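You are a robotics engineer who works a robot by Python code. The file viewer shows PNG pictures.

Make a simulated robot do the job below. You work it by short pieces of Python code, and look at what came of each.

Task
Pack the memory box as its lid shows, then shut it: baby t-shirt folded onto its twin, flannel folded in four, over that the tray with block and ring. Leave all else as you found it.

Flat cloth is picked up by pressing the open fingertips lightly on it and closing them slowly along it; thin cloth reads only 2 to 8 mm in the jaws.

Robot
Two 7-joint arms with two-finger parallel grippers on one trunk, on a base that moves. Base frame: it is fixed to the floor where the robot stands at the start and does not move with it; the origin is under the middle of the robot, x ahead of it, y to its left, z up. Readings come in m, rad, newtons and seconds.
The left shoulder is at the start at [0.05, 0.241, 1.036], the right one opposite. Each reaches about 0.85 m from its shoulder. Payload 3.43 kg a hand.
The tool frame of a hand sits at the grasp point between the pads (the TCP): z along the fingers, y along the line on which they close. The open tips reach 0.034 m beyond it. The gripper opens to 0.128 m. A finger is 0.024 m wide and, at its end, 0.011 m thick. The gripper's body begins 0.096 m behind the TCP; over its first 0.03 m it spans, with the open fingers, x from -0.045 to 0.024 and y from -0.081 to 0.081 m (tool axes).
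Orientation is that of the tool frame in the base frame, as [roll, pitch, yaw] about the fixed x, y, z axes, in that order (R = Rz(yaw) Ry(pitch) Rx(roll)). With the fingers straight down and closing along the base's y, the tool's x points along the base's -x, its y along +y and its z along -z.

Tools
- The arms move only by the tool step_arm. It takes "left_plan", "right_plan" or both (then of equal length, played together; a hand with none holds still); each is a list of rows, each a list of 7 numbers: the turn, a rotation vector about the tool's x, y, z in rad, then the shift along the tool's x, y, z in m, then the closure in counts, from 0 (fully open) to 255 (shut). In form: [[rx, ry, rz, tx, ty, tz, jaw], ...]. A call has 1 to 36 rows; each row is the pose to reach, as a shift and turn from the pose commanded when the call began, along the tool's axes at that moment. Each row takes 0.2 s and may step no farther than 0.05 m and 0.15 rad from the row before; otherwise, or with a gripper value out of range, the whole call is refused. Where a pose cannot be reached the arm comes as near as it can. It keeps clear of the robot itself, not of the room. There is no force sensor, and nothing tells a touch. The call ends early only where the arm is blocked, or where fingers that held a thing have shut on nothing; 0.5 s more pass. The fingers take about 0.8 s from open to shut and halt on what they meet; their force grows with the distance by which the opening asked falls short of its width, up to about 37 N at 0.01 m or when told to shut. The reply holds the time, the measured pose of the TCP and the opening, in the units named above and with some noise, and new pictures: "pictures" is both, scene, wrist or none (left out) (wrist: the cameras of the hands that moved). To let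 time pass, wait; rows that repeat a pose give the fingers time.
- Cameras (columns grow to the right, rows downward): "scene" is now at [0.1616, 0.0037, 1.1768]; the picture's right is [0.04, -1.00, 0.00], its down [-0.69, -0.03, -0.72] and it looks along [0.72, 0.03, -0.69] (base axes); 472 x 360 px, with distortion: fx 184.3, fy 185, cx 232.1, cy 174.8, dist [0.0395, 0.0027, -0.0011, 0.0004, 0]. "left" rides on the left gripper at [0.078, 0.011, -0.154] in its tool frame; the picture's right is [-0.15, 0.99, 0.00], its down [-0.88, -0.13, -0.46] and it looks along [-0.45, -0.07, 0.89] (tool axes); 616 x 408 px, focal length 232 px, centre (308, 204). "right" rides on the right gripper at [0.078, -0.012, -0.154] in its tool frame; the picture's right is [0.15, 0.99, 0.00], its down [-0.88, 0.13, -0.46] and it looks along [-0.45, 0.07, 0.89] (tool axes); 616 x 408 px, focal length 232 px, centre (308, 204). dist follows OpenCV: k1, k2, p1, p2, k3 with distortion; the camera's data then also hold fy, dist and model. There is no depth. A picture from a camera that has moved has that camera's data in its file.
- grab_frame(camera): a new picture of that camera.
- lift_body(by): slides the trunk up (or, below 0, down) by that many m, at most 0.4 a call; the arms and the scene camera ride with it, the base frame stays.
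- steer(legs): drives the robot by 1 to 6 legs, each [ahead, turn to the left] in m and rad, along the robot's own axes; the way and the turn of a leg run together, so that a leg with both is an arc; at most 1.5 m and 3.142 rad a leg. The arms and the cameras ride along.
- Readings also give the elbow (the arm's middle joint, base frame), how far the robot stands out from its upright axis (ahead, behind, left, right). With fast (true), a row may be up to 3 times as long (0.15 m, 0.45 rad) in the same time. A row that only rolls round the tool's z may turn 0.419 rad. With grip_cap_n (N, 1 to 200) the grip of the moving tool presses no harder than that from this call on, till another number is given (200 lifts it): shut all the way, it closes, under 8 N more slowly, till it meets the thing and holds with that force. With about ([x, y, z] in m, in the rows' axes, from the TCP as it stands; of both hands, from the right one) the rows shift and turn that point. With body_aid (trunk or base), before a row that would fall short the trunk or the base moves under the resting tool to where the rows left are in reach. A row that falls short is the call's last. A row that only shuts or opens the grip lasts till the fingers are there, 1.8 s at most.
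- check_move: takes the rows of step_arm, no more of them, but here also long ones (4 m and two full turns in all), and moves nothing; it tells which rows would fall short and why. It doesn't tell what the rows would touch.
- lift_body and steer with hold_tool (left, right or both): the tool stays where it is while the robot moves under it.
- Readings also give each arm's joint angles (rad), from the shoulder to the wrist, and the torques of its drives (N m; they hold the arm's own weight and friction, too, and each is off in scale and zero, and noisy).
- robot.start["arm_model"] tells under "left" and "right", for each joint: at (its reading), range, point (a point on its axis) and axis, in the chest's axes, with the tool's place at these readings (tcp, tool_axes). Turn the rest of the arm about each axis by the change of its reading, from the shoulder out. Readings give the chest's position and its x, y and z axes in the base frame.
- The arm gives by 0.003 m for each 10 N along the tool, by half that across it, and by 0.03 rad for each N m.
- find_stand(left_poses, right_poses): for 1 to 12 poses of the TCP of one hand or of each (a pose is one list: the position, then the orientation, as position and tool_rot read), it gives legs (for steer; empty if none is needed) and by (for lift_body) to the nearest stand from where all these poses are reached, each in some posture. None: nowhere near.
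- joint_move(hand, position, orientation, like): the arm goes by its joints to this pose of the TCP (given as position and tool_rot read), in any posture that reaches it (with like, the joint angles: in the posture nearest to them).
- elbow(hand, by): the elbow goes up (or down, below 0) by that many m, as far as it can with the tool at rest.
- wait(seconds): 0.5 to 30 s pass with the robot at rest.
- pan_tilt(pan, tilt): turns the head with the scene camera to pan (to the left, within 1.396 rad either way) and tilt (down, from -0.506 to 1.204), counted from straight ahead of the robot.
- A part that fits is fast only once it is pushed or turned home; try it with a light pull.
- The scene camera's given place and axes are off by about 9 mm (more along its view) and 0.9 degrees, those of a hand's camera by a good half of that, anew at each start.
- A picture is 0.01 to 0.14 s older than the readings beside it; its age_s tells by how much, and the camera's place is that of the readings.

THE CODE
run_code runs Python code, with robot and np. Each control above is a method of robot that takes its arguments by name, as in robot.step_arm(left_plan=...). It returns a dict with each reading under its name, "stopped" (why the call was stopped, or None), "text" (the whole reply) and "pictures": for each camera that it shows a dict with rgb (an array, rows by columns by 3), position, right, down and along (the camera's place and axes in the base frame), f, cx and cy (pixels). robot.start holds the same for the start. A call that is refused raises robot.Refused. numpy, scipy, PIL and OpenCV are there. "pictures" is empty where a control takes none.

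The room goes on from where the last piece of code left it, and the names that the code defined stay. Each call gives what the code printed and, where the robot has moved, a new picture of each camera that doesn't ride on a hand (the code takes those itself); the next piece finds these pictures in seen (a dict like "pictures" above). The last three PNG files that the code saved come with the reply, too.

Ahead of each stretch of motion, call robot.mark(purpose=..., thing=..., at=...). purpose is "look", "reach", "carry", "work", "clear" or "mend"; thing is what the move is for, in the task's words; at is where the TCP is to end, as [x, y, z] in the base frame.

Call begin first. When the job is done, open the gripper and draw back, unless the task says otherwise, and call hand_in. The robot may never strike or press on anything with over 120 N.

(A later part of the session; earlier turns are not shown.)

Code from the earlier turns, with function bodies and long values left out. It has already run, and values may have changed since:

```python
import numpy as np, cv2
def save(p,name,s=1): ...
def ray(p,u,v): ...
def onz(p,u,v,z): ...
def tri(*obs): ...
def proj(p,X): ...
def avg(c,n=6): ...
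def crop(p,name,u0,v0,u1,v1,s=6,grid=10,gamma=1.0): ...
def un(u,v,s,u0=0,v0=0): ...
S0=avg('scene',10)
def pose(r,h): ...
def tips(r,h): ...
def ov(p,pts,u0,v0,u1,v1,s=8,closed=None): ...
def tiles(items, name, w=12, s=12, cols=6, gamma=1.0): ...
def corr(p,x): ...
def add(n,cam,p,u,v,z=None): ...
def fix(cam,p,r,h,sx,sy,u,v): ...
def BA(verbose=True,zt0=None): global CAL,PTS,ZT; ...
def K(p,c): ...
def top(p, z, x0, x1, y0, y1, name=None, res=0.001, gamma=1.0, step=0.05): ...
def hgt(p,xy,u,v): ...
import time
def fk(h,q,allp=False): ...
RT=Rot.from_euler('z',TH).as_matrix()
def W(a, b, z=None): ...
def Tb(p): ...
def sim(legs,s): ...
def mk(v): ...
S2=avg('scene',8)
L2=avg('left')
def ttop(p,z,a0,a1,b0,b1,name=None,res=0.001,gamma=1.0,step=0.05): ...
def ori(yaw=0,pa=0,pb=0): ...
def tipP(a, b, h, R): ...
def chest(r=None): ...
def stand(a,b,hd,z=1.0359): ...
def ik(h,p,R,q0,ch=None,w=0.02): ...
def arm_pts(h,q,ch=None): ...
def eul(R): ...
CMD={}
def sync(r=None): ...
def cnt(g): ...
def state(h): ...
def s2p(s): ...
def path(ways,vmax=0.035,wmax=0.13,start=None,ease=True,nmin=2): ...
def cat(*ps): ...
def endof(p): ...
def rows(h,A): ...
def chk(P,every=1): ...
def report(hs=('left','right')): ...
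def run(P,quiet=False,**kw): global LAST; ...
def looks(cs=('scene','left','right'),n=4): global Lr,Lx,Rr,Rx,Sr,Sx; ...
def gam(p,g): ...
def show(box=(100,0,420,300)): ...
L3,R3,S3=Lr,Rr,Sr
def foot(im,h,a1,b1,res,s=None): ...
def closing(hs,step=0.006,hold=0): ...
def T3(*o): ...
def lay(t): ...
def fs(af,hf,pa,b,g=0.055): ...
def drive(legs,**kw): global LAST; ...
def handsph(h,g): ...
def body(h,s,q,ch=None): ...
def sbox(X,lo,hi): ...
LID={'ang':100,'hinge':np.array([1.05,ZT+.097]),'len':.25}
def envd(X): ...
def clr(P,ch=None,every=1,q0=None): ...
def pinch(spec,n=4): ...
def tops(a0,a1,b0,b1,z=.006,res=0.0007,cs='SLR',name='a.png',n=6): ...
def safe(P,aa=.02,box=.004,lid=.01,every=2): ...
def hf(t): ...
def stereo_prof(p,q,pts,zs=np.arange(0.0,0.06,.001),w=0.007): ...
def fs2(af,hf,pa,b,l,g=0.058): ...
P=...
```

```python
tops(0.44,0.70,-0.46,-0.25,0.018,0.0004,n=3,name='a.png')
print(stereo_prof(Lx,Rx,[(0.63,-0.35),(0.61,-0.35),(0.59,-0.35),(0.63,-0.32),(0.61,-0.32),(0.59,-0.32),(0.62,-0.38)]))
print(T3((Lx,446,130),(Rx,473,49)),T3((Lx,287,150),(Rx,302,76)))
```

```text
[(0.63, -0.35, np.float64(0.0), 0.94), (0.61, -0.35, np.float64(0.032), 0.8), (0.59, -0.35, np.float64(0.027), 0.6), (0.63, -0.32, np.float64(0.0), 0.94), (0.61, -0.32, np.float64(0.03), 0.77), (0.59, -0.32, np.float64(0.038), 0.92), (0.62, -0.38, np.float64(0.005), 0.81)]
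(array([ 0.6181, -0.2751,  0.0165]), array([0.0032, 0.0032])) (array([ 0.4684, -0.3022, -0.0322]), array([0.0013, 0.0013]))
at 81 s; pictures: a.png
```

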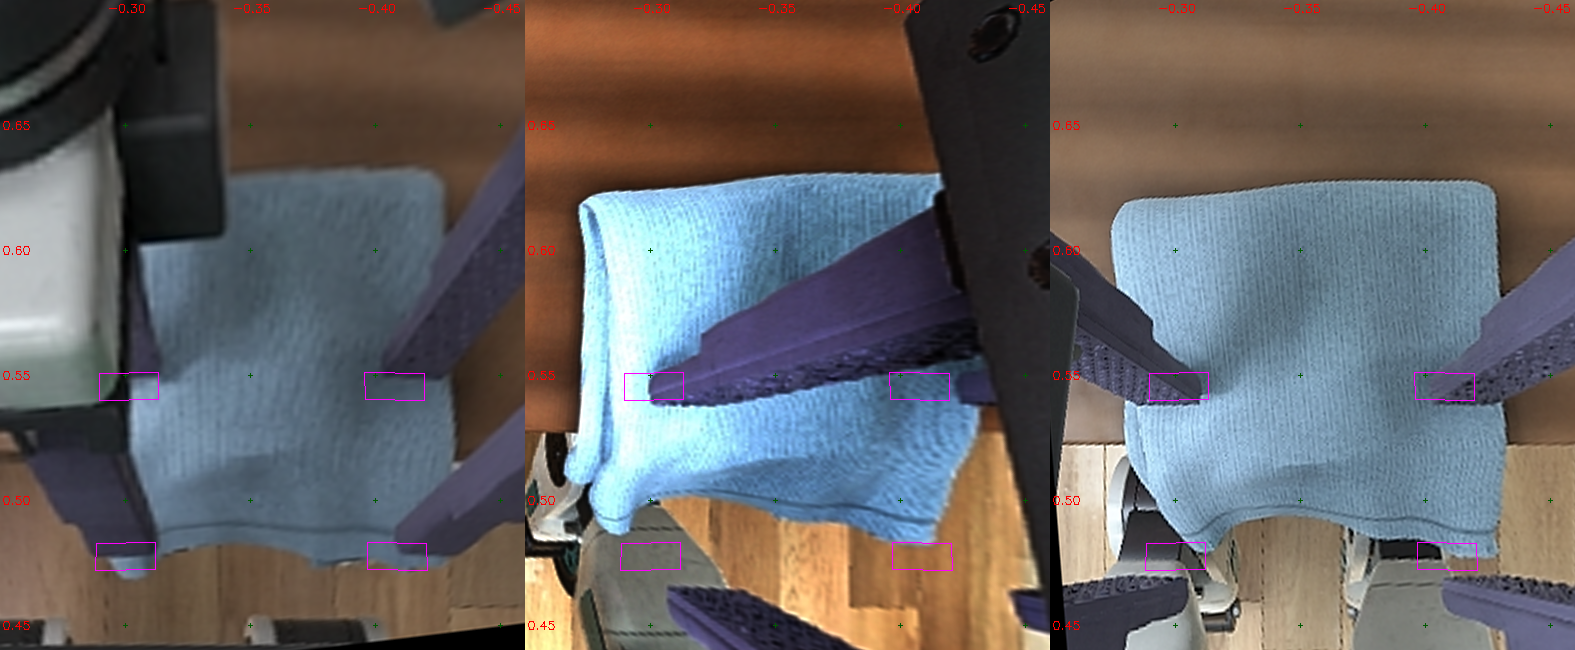

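```python
robot.mark(purpose="reach",thing="folded baby t-shirt",at=list(W(0.62,-0.352,ZT+.04)))
Pa=path({'left':[(0.55,-0.312,0.062,-90,-13,-5,.05),(0.605,-0.345,0.058,-90,-12,-1,.042),(0.6125,-0.352,0.034,-90,-11,0,.042)],
        'right':[(0.54,-0.46,0.075,-90,-10,8,.058),(0.60,-0.53,0.11,-90,-3,3,.058),(0.62,-0.55,0.125,-90,0,0,.058)]},vmax=.03)
Pb=path({'left':[(0.6125,-0.352,0.006,-90,-11,0,.042)]},vmax=.01,start=endof(Pa));Pb['right']=np.repeat(Pa['right'][-1:],len(Pb['left']),0)
P=cat(Pa,Pb)
if safe(P,aa=.012): run(P)
show((120,120,400,360))
```

```text
min arm-arm 0.022@0 box 0.206@13 lid 0.391@13 wall 0.373@8 ikerr 0.0002@10
every row is in reach
t 84.1 rows 14 wall 43.7 chest z 1.0362 []
left tip [ 0.6123 -0.3515  0.0081] err [-0.0001  0.0007  0.0021] rot 0.005 gap 0.0426 q [1.799, 0.134, -1.761, 1.714, 1.974, -1.391, -0.07] tq [10.09, 0.38, 4.77, -0.52] elb [ 0.6346 -0.0555  1.103 ]
right tip [ 0.6195 -0.5498  0.1255] err [-0.0003  0.0002  0.0005] rot 0.004 gap 0.0587 q [2.211, 1.016, -1.792, 2.176, -1.11, 1.655, -0.429] tq [8.3, -4.35, 4.84, -3.25] elb [ 0.4807 -0.8143  1.14  ]
at 84 s; pictures: scene, a.png, b.png, c.png
```

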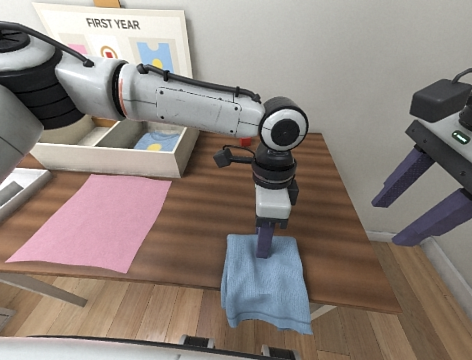

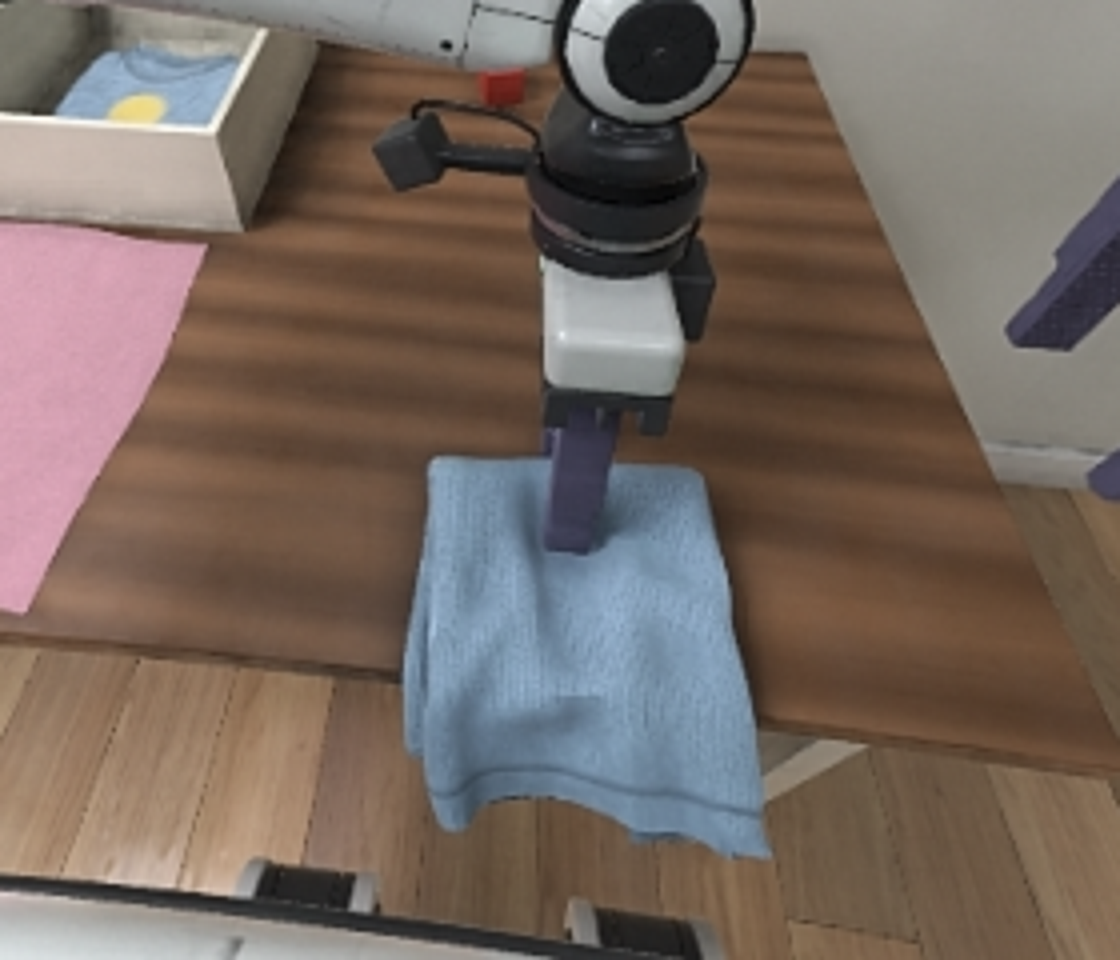

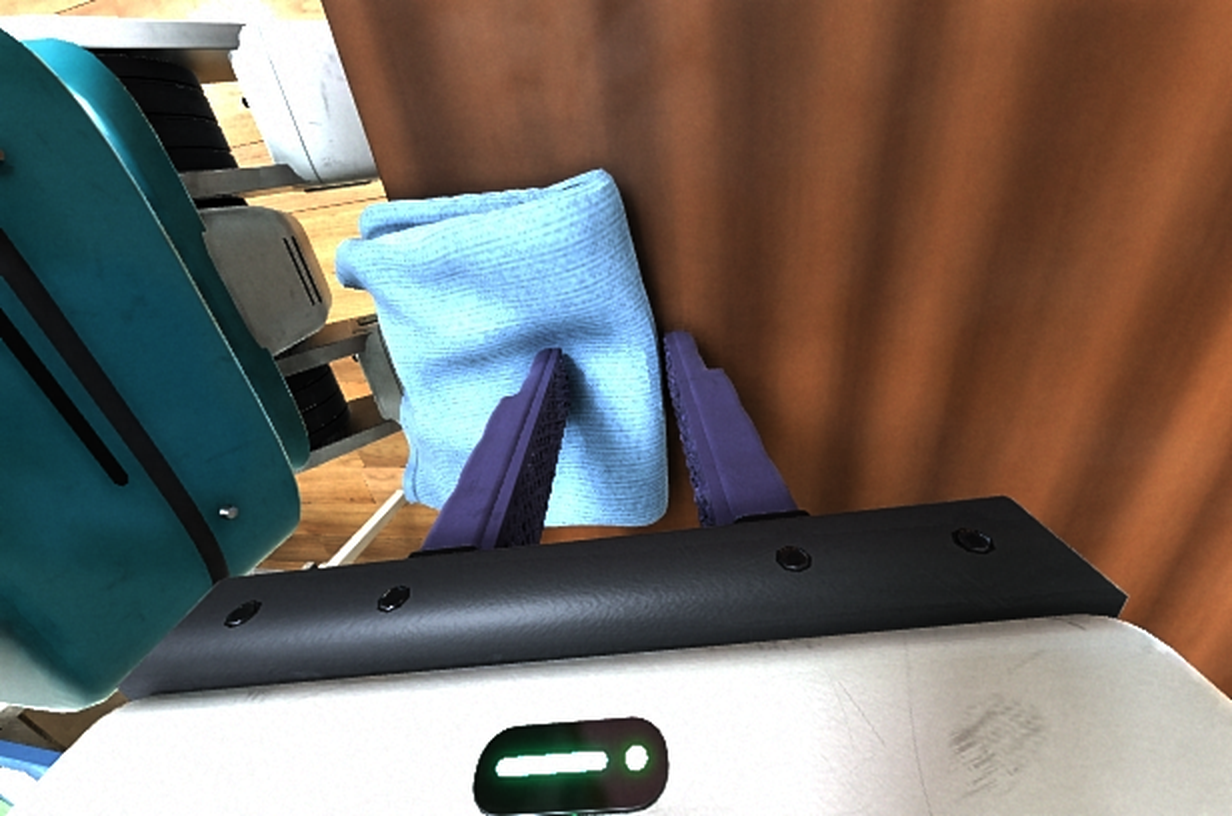

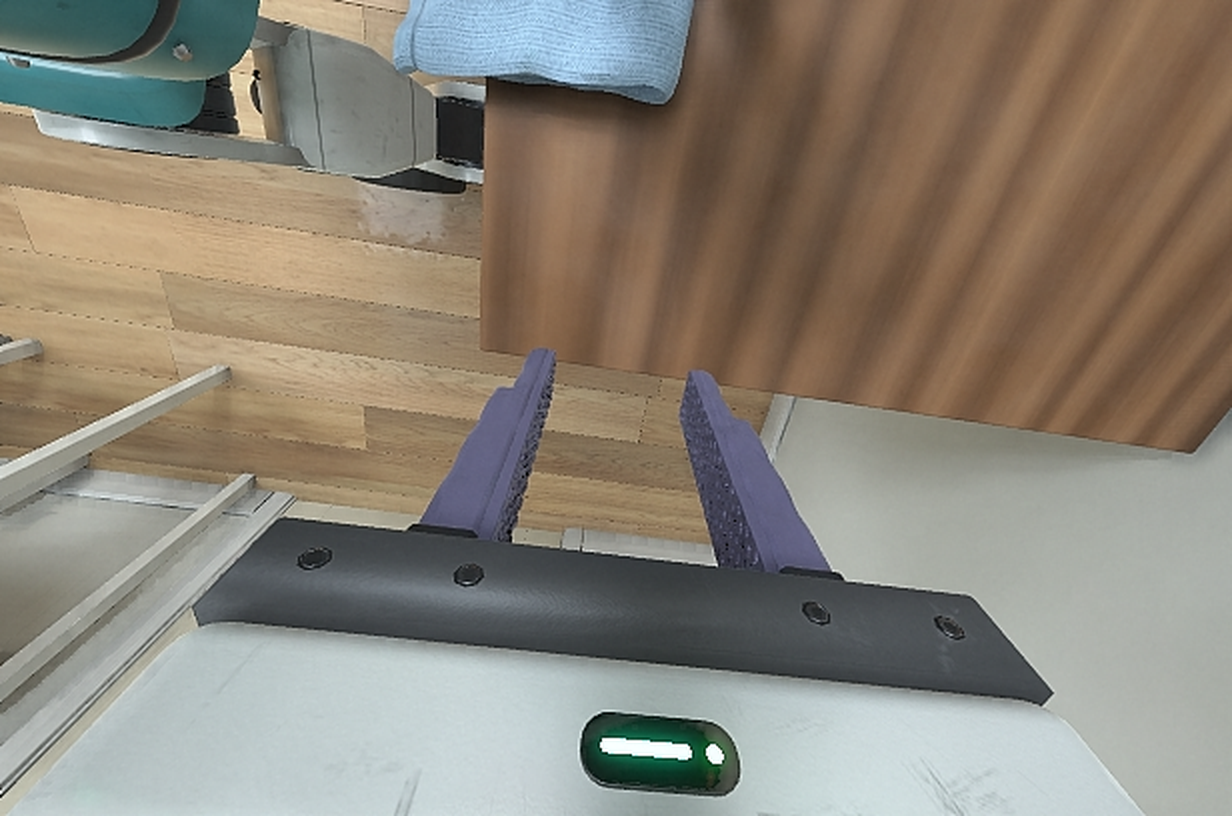

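```python
A=[]
for g in [0.036,0.030,0.024,0.018,0.013,0.0,0.0]:
    ge=max(g,0.009);k=(0.042-ge)/(0.042-0.009);an=0.592+0.024*k+(0.002 if len(A)==6 else 0)
    A.append([an+ge/2*np.cos(np.radians(11)),-0.352,0.0095-ge/2*np.sin(np.radians(11)),-90,-11,0,g])
P={'left':np.array(A)}
robot.mark(purpose="work",thing="folded baby t-shirt: pinch the fold",at=list(s2p(P['left'][-1])[0]))
run(P)
show((120,120,400,360))
```

```text
t 85.8 rows 7 wall 69.4 chest z 1.0361 []
left tip [ 0.6218 -0.3521  0.0101] err [-0.0005  0.0001  0.0015] rot 0.007 gap 0.0076 q [1.796, 0.131, -1.758, 1.677, 1.976, -1.408, -0.096] tq [11.11, 1.0, 5.06, -1.58] elb [ 0.6347 -0.0565  1.102 ]
at 86 s; pictures: scene, a.png, b.png, c.png
```

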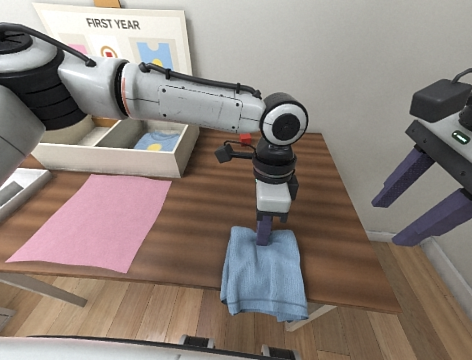

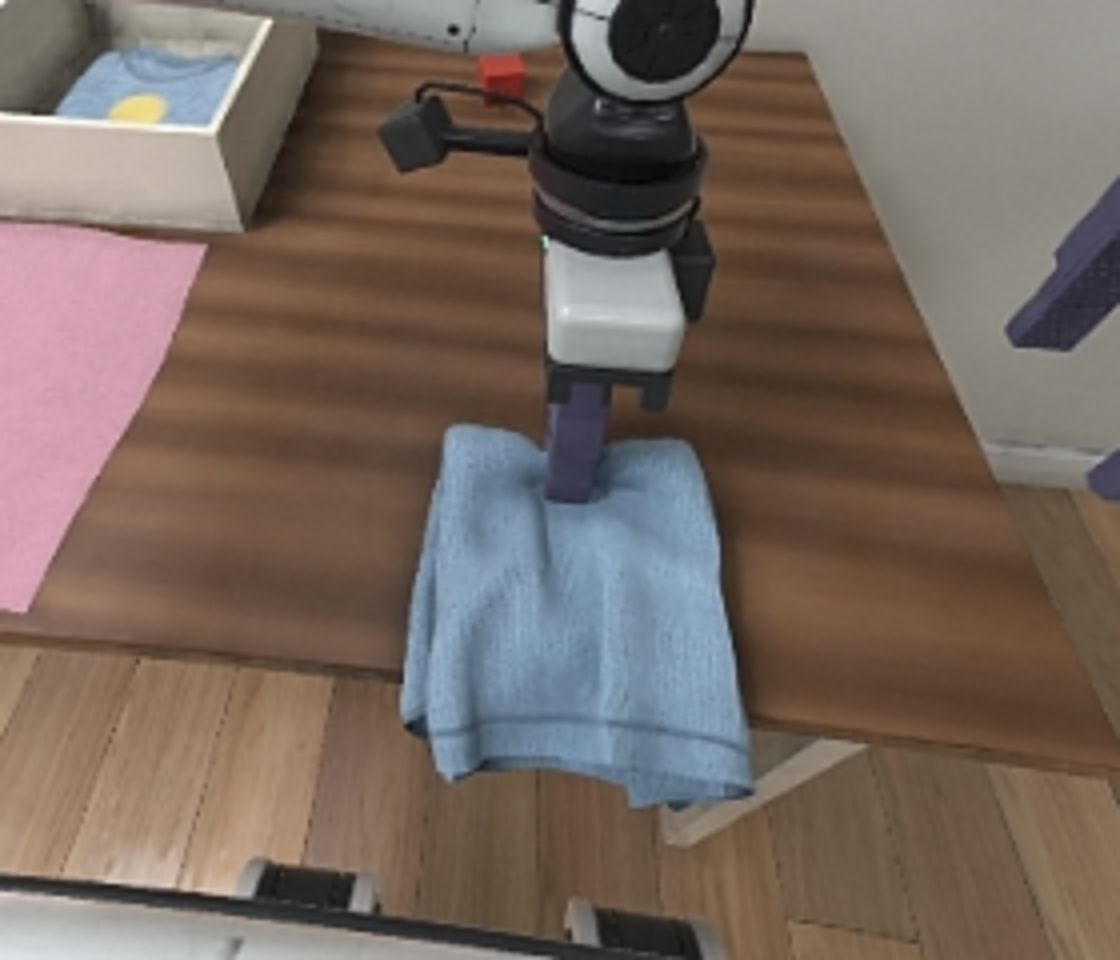

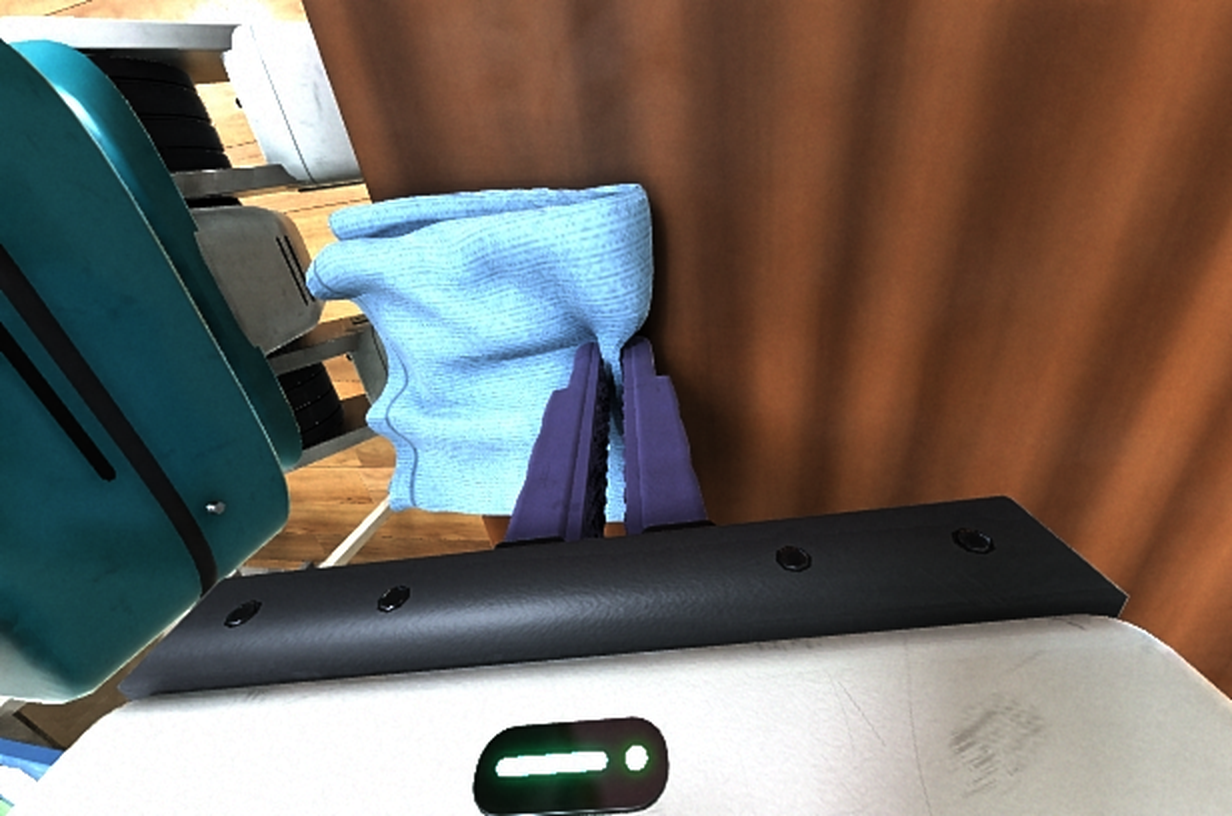

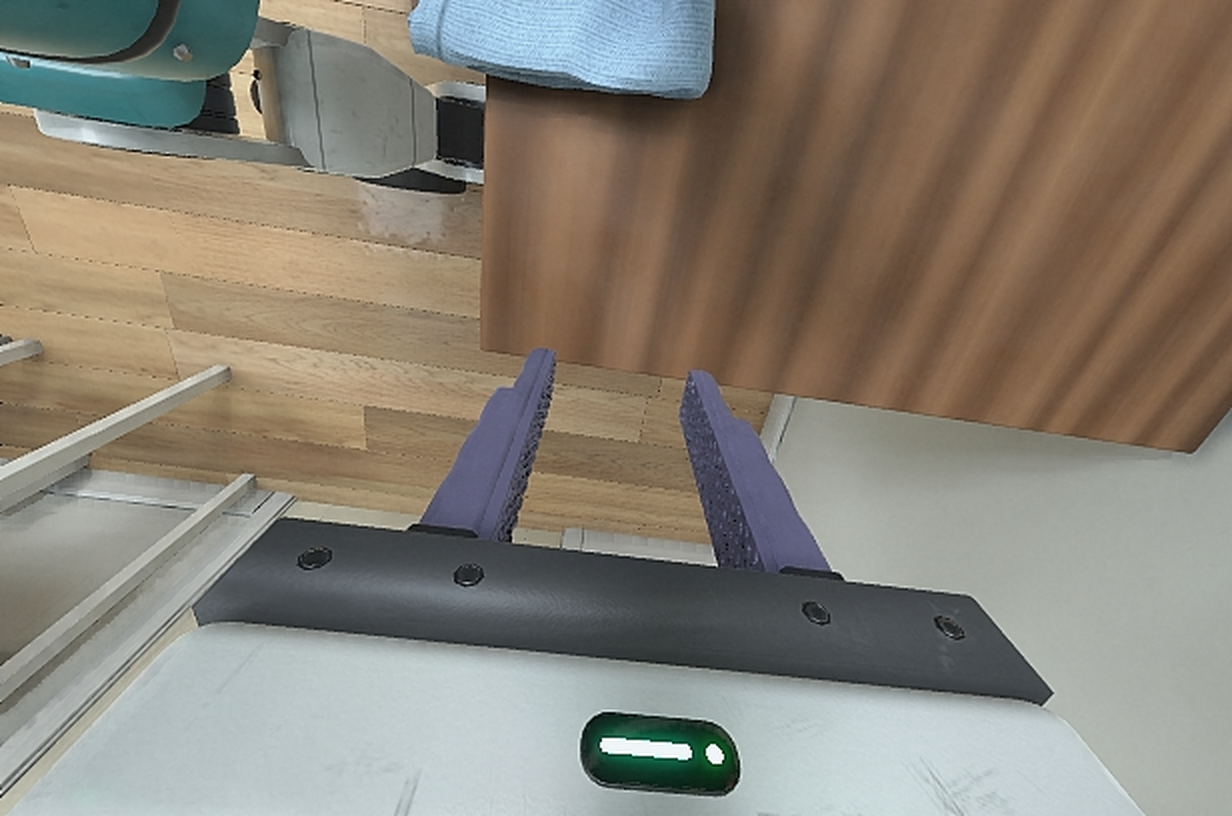

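```python
P=path({'left':[(0.66,-0.352,0.022,-90,-11,0),(0.715,-0.35,0.075,-90,-5,0),(0.77,-0.32,0.18,-90,8,0),(0.80,-0.26,0.25,-90,16,0)]},vmax=.025)
robot.mark(purpose="carry",thing="folded baby t-shirt",at=list(W(0.85,0.0,ZT+.07)))
if safe(P): run(P)
show((100,0,400,280))
```

```text
min arm-arm 0.063@0 box 0.189@2 lid 0.293@15 wall 0.260@15 ikerr 0.0001@15
every row is in reach
t 89.5 rows 16 wall 106.1 chest z 1.0365 []
left tip [ 0.7997 -0.2591  0.2501] err [-0.0003  0.0009  0.0001] rot 0.002 gap 0.0071 q [2.183, 0.291, -1.637, 1.353, 1.878, -1.67, -0.506] tq [12.25, 0.73, 4.95, -3.11] elb [ 0.5802 -0.0081  1.21  ]
at 90 s; pictures: scene, a.png, b.png, c.png
```

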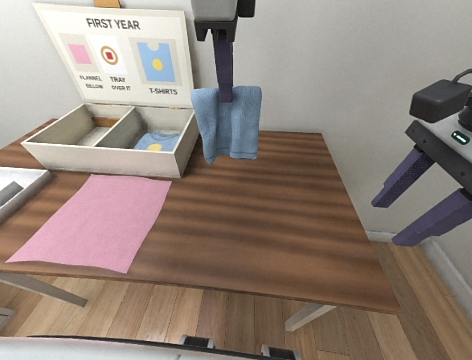

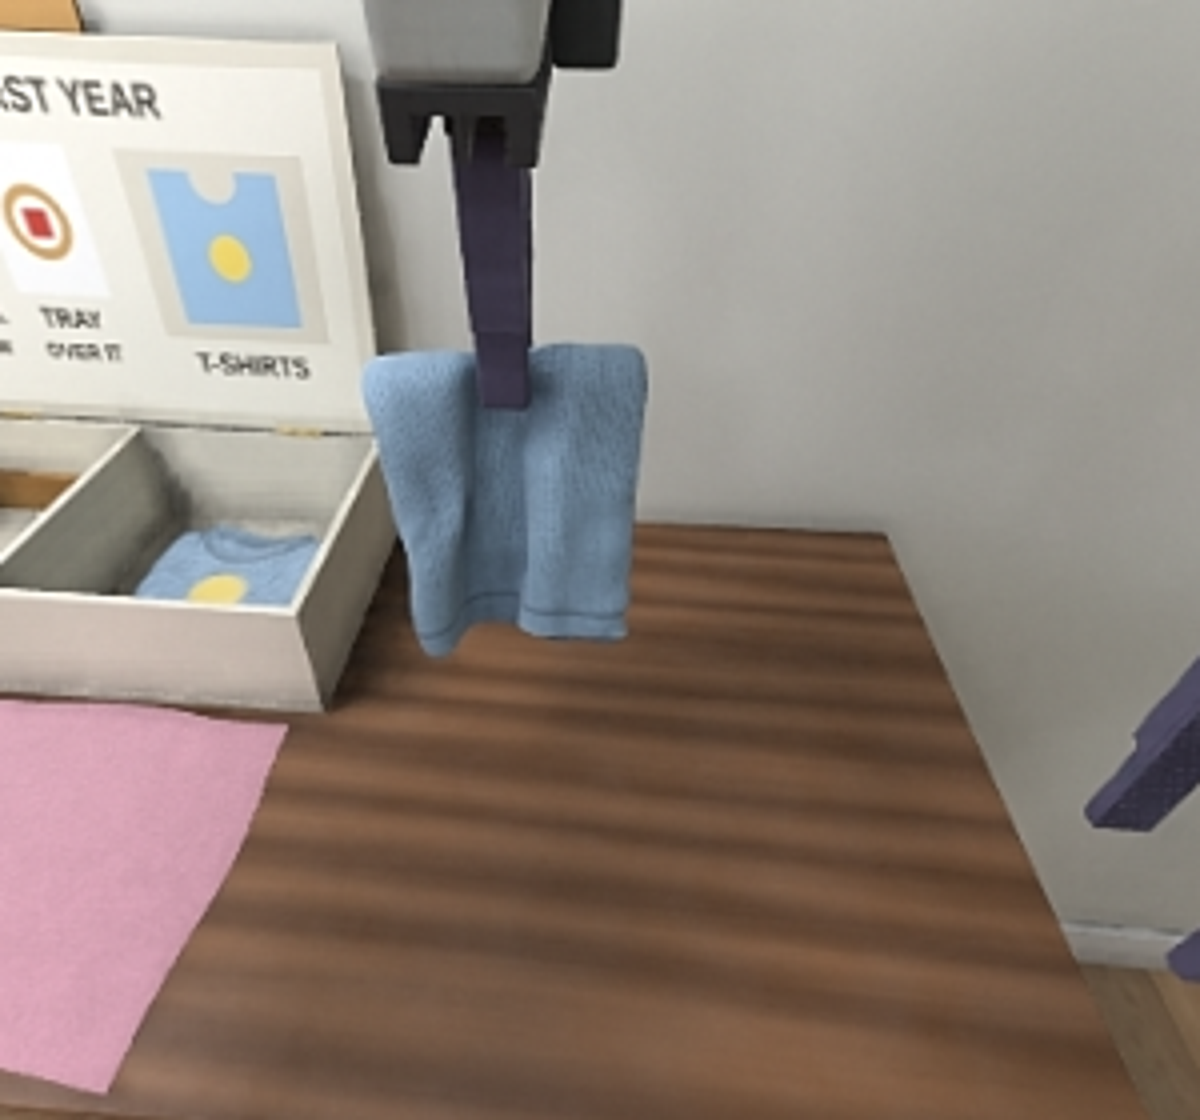

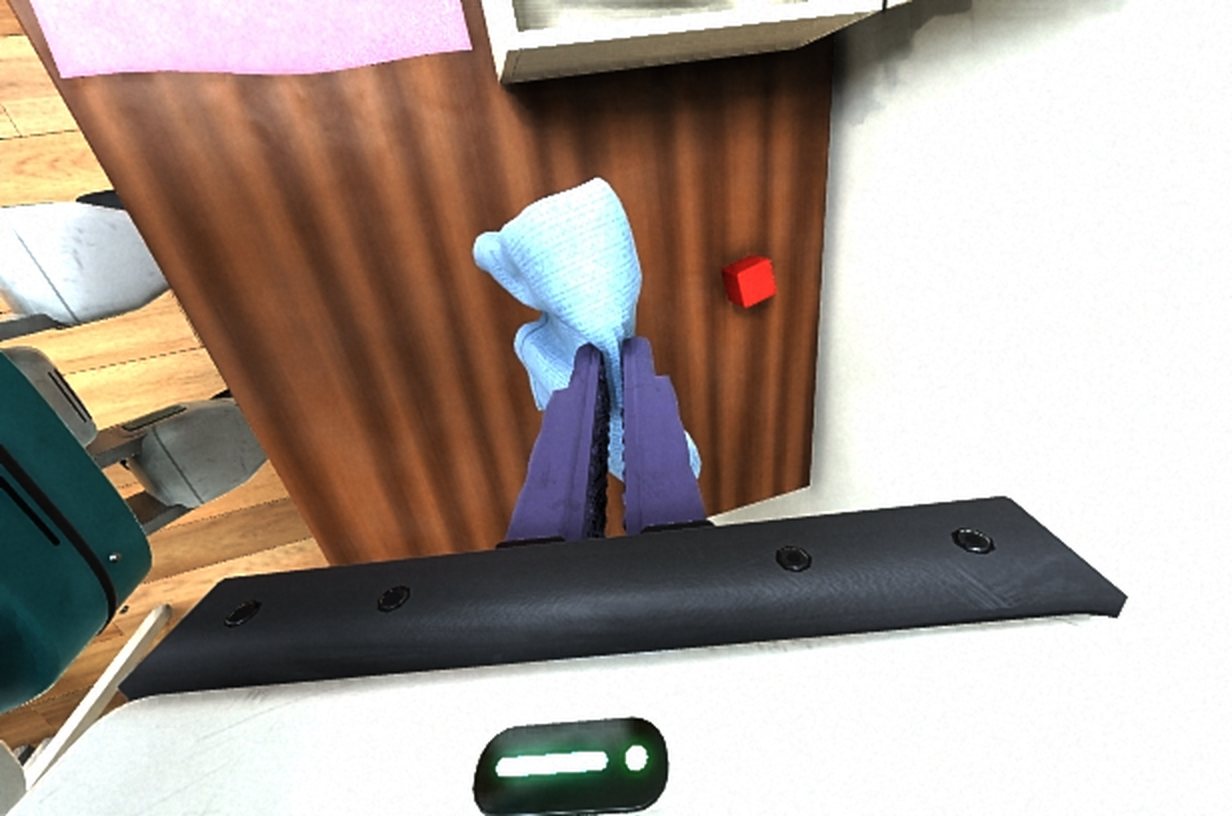

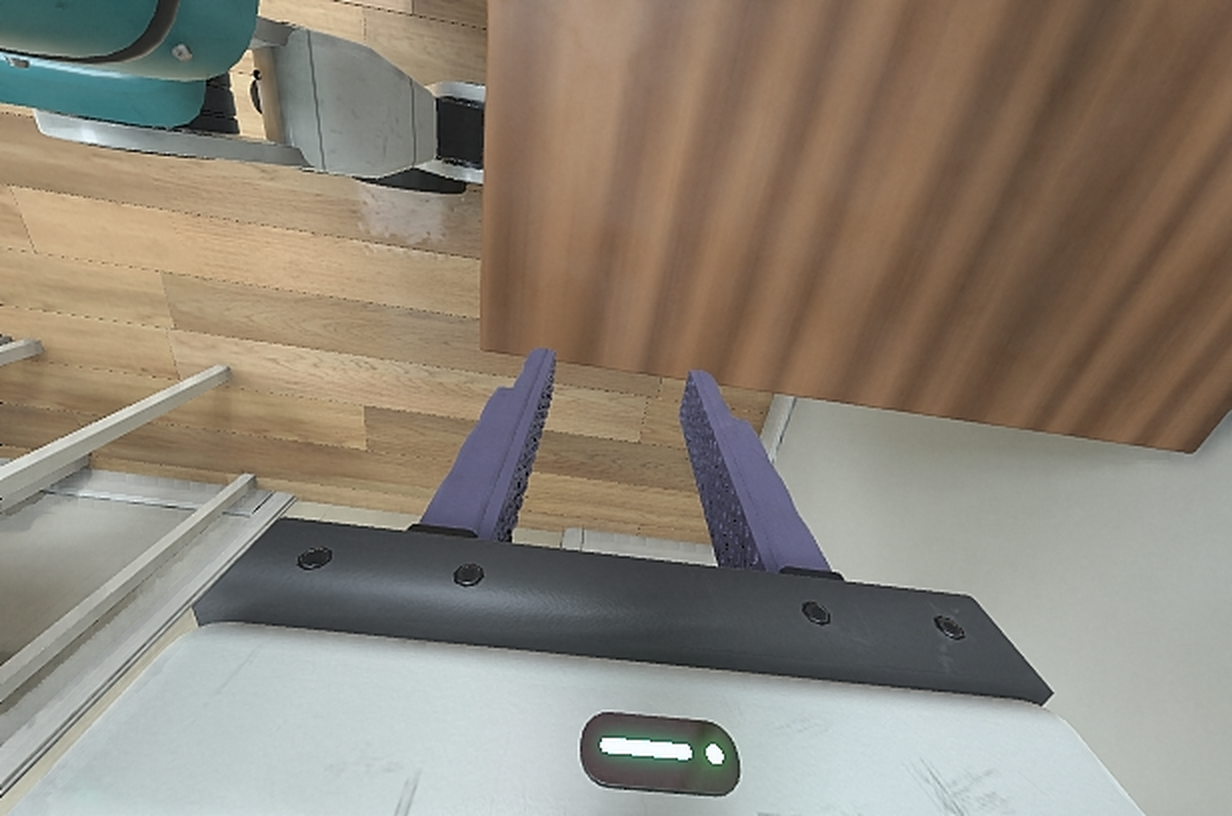

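```python
looks()
print('hemL',T3((Sx,208.7,163.5),(Lx,240,124)),'hemR',T3((Sx,256.5,158.7),(Lx,270,204)))
s0,s2,s3,l2=K(S0,'S'),K(S2,'S'),K(S3,'S'),K(L2,'L')
print('lid tr',T3((s0,307.7,1.8),(s3,184.6,9.6)))
print('lid tl',[Tb(onz(s2,34,2.7,z))-[0,0,ZT] for z in(1.10,1.12,1.13)])
print('twin collar R tip',T3((s2,178.5,132.3),(l2,416,250)), 'collar L tip',T3((s2,156,128.7),(s0,252.5,101.5)))
crop(Sx,'a.png',20,0,210,190,6)
crop(S0,'b.png',225,0,315,30,12)
```

```text
hemL (array([ 0.7564, -0.2175,  0.1054]), array([0., 0.])) hemR (array([ 0.7691, -0.3317,  0.1188]), array([0.0003, 0.0003]))
lid tr (array([ 1.0872, -0.113 ,  0.3498]), array([0.0005, 0.0005]))
lid tl [array([1.4065, 0.6034, 0.3216]), array([1.1684, 0.3831, 0.3416]), array([1.0493, 0.273 , 0.3516])]
twin collar R tip (array([ 1.0133, -0.0407,  0.0142]), array([0.0018, 0.0018])) collar L tip (array([1.0272, 0.0507, 0.0162]), array([0.0007, 0.0007]))
at 92 s; pictures: a.png, b.png
```

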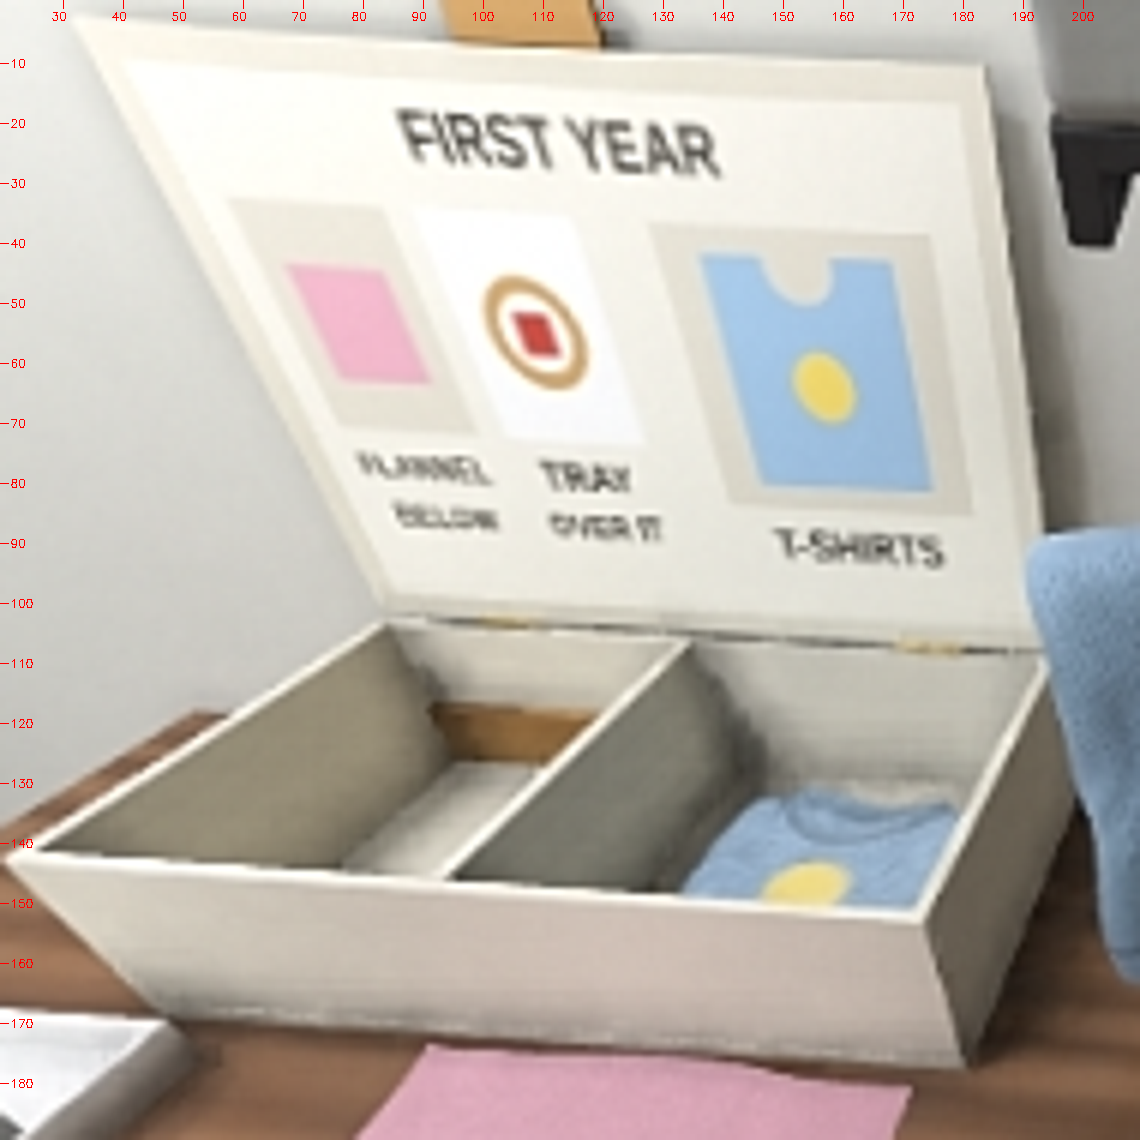

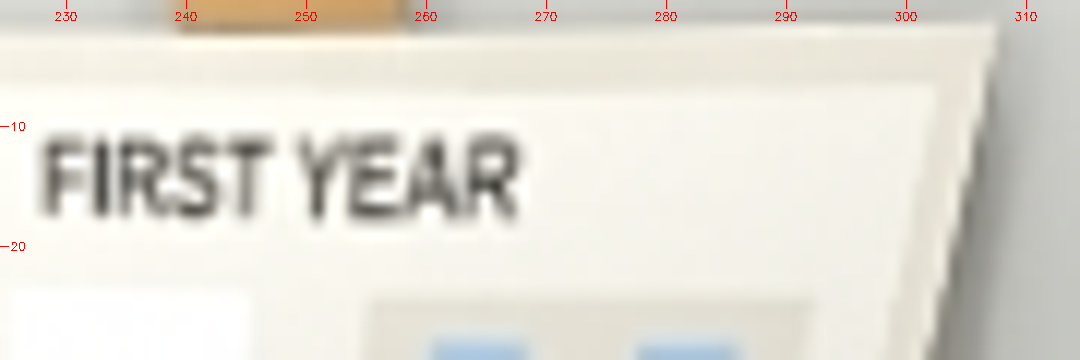

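```python
LID['ang']=98.3;LID['len']=0.256
P=path({'left':[(0.85,-0.17,0.285,-90,24,0),(0.92,-0.04,0.285,-90,35,0),(0.985,0.006,0.255,-90,42,0),(1.015,0.008,0.20,-90,44,0)]},vmax=.026)
if safe(P): run(P)
show((60,0,300,220))
```

```text
min arm-arm 0.187@0 box 0.104@17 lid 0.044@17 wall 0.078@17 ikerr 0.0001@17
every row is in reach
t 95.5 rows 18 wall 128.7 chest z 1.0358 []
left tip [1.0143 0.0081 0.1998] err [-0.0008  0.     -0.0003] rot 0.005 gap 0.0071 q [1.932, 0.766, -1.731, 1.237, 1.417, -1.059, -1.042] tq [14.32, -1.66, 6.28, -1.05] elb [0.5542 0.1219 1.117 ]
at 96 s; pictures: scene, a.png, b.png, c.png
```

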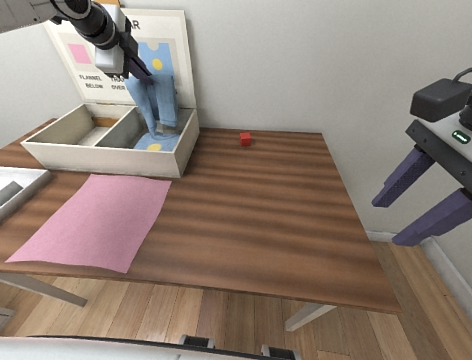

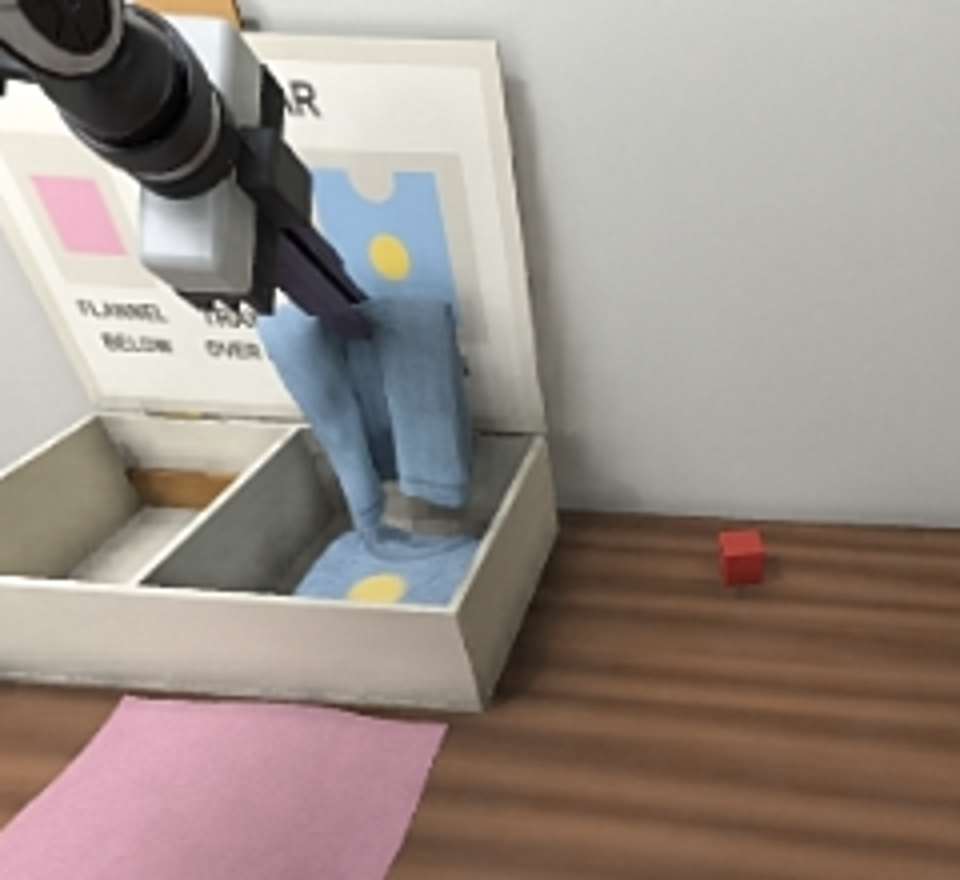

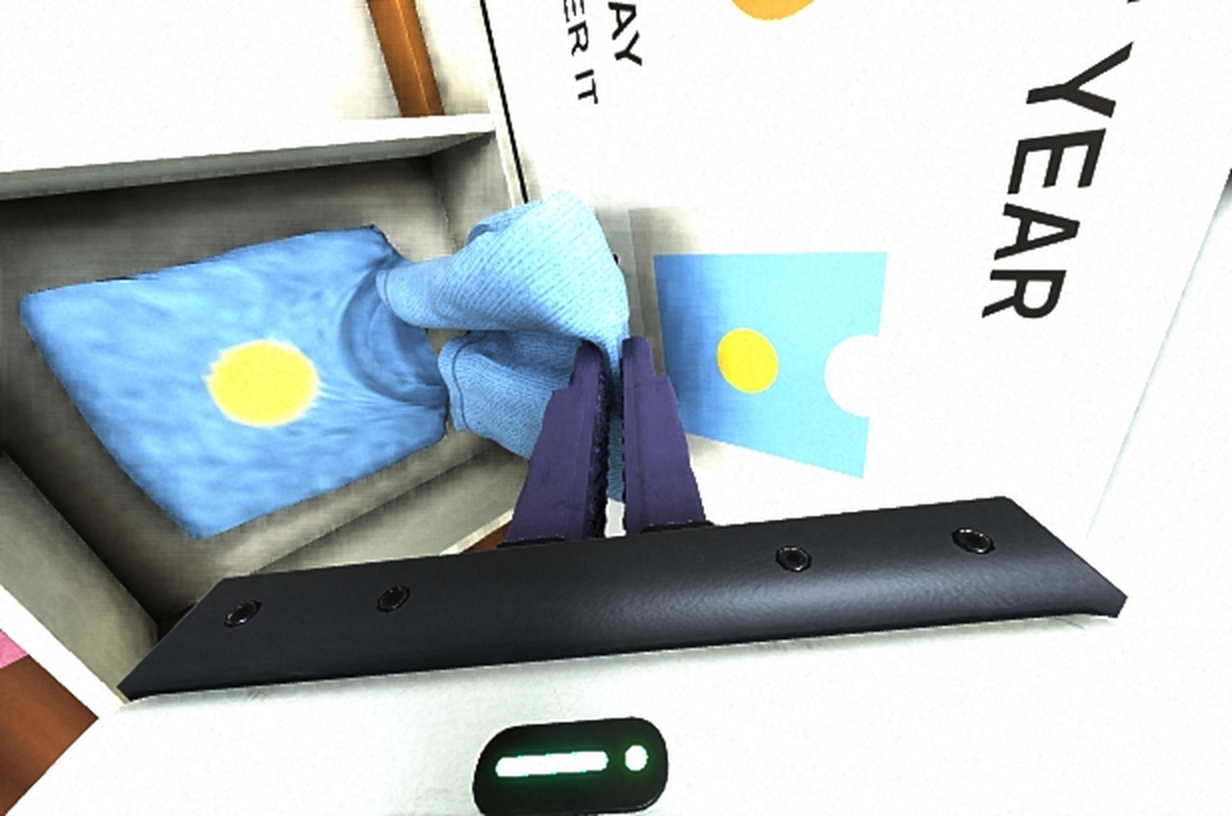

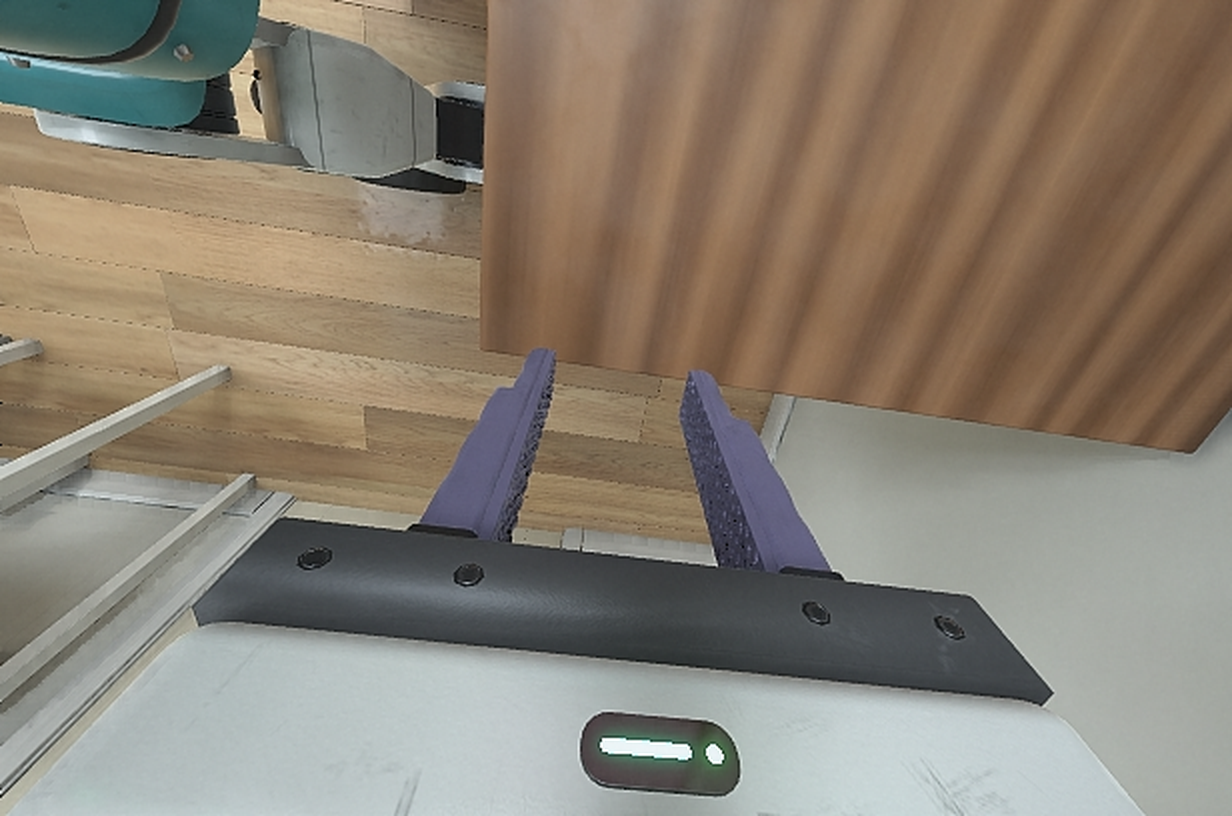

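```python
looks()
L5=Lr
print('hemL',T3((Sx,151.7,133),(Lx,189,141)),'hemR',T3((Sx,175,126.2),(Lx,227,213)),'mid',T3((Sx,160,122),(Lx,220,174)))
print('twin dot',T3((Sx,154.2,147.6),(Lx,131,191)),'twin fl',T3((l2,499,159),(Lx,10,149)))
ttop(Lx,ZT+.022,0.78,1.08,-0.14,0.2,'a.png',0.0005,2)
crop(Sx,'b.png',110,60,200,160,10)
crop(Lx,'c.png',160,80,330,260,6,gamma=2)
```

```text
hemL (array([0.9842, 0.0436, 0.028 ]), array([0., 0.])) hemR (array([ 0.9876, -0.05  ,  0.0602]), array([0.0006, 0.0006])) mid (array([0.9928, 0.0039, 0.0694]), array([0.0003, 0.0003]))
twin dot (array([0.9078, 0.0063, 0.0218]), array([0.0006, 0.0006])) twin fl (array([0.8444, 0.0726, 0.0208]), array([0.0014, 0.0014]))
at 97 s; pictures: a.png, b.png, c.png
```

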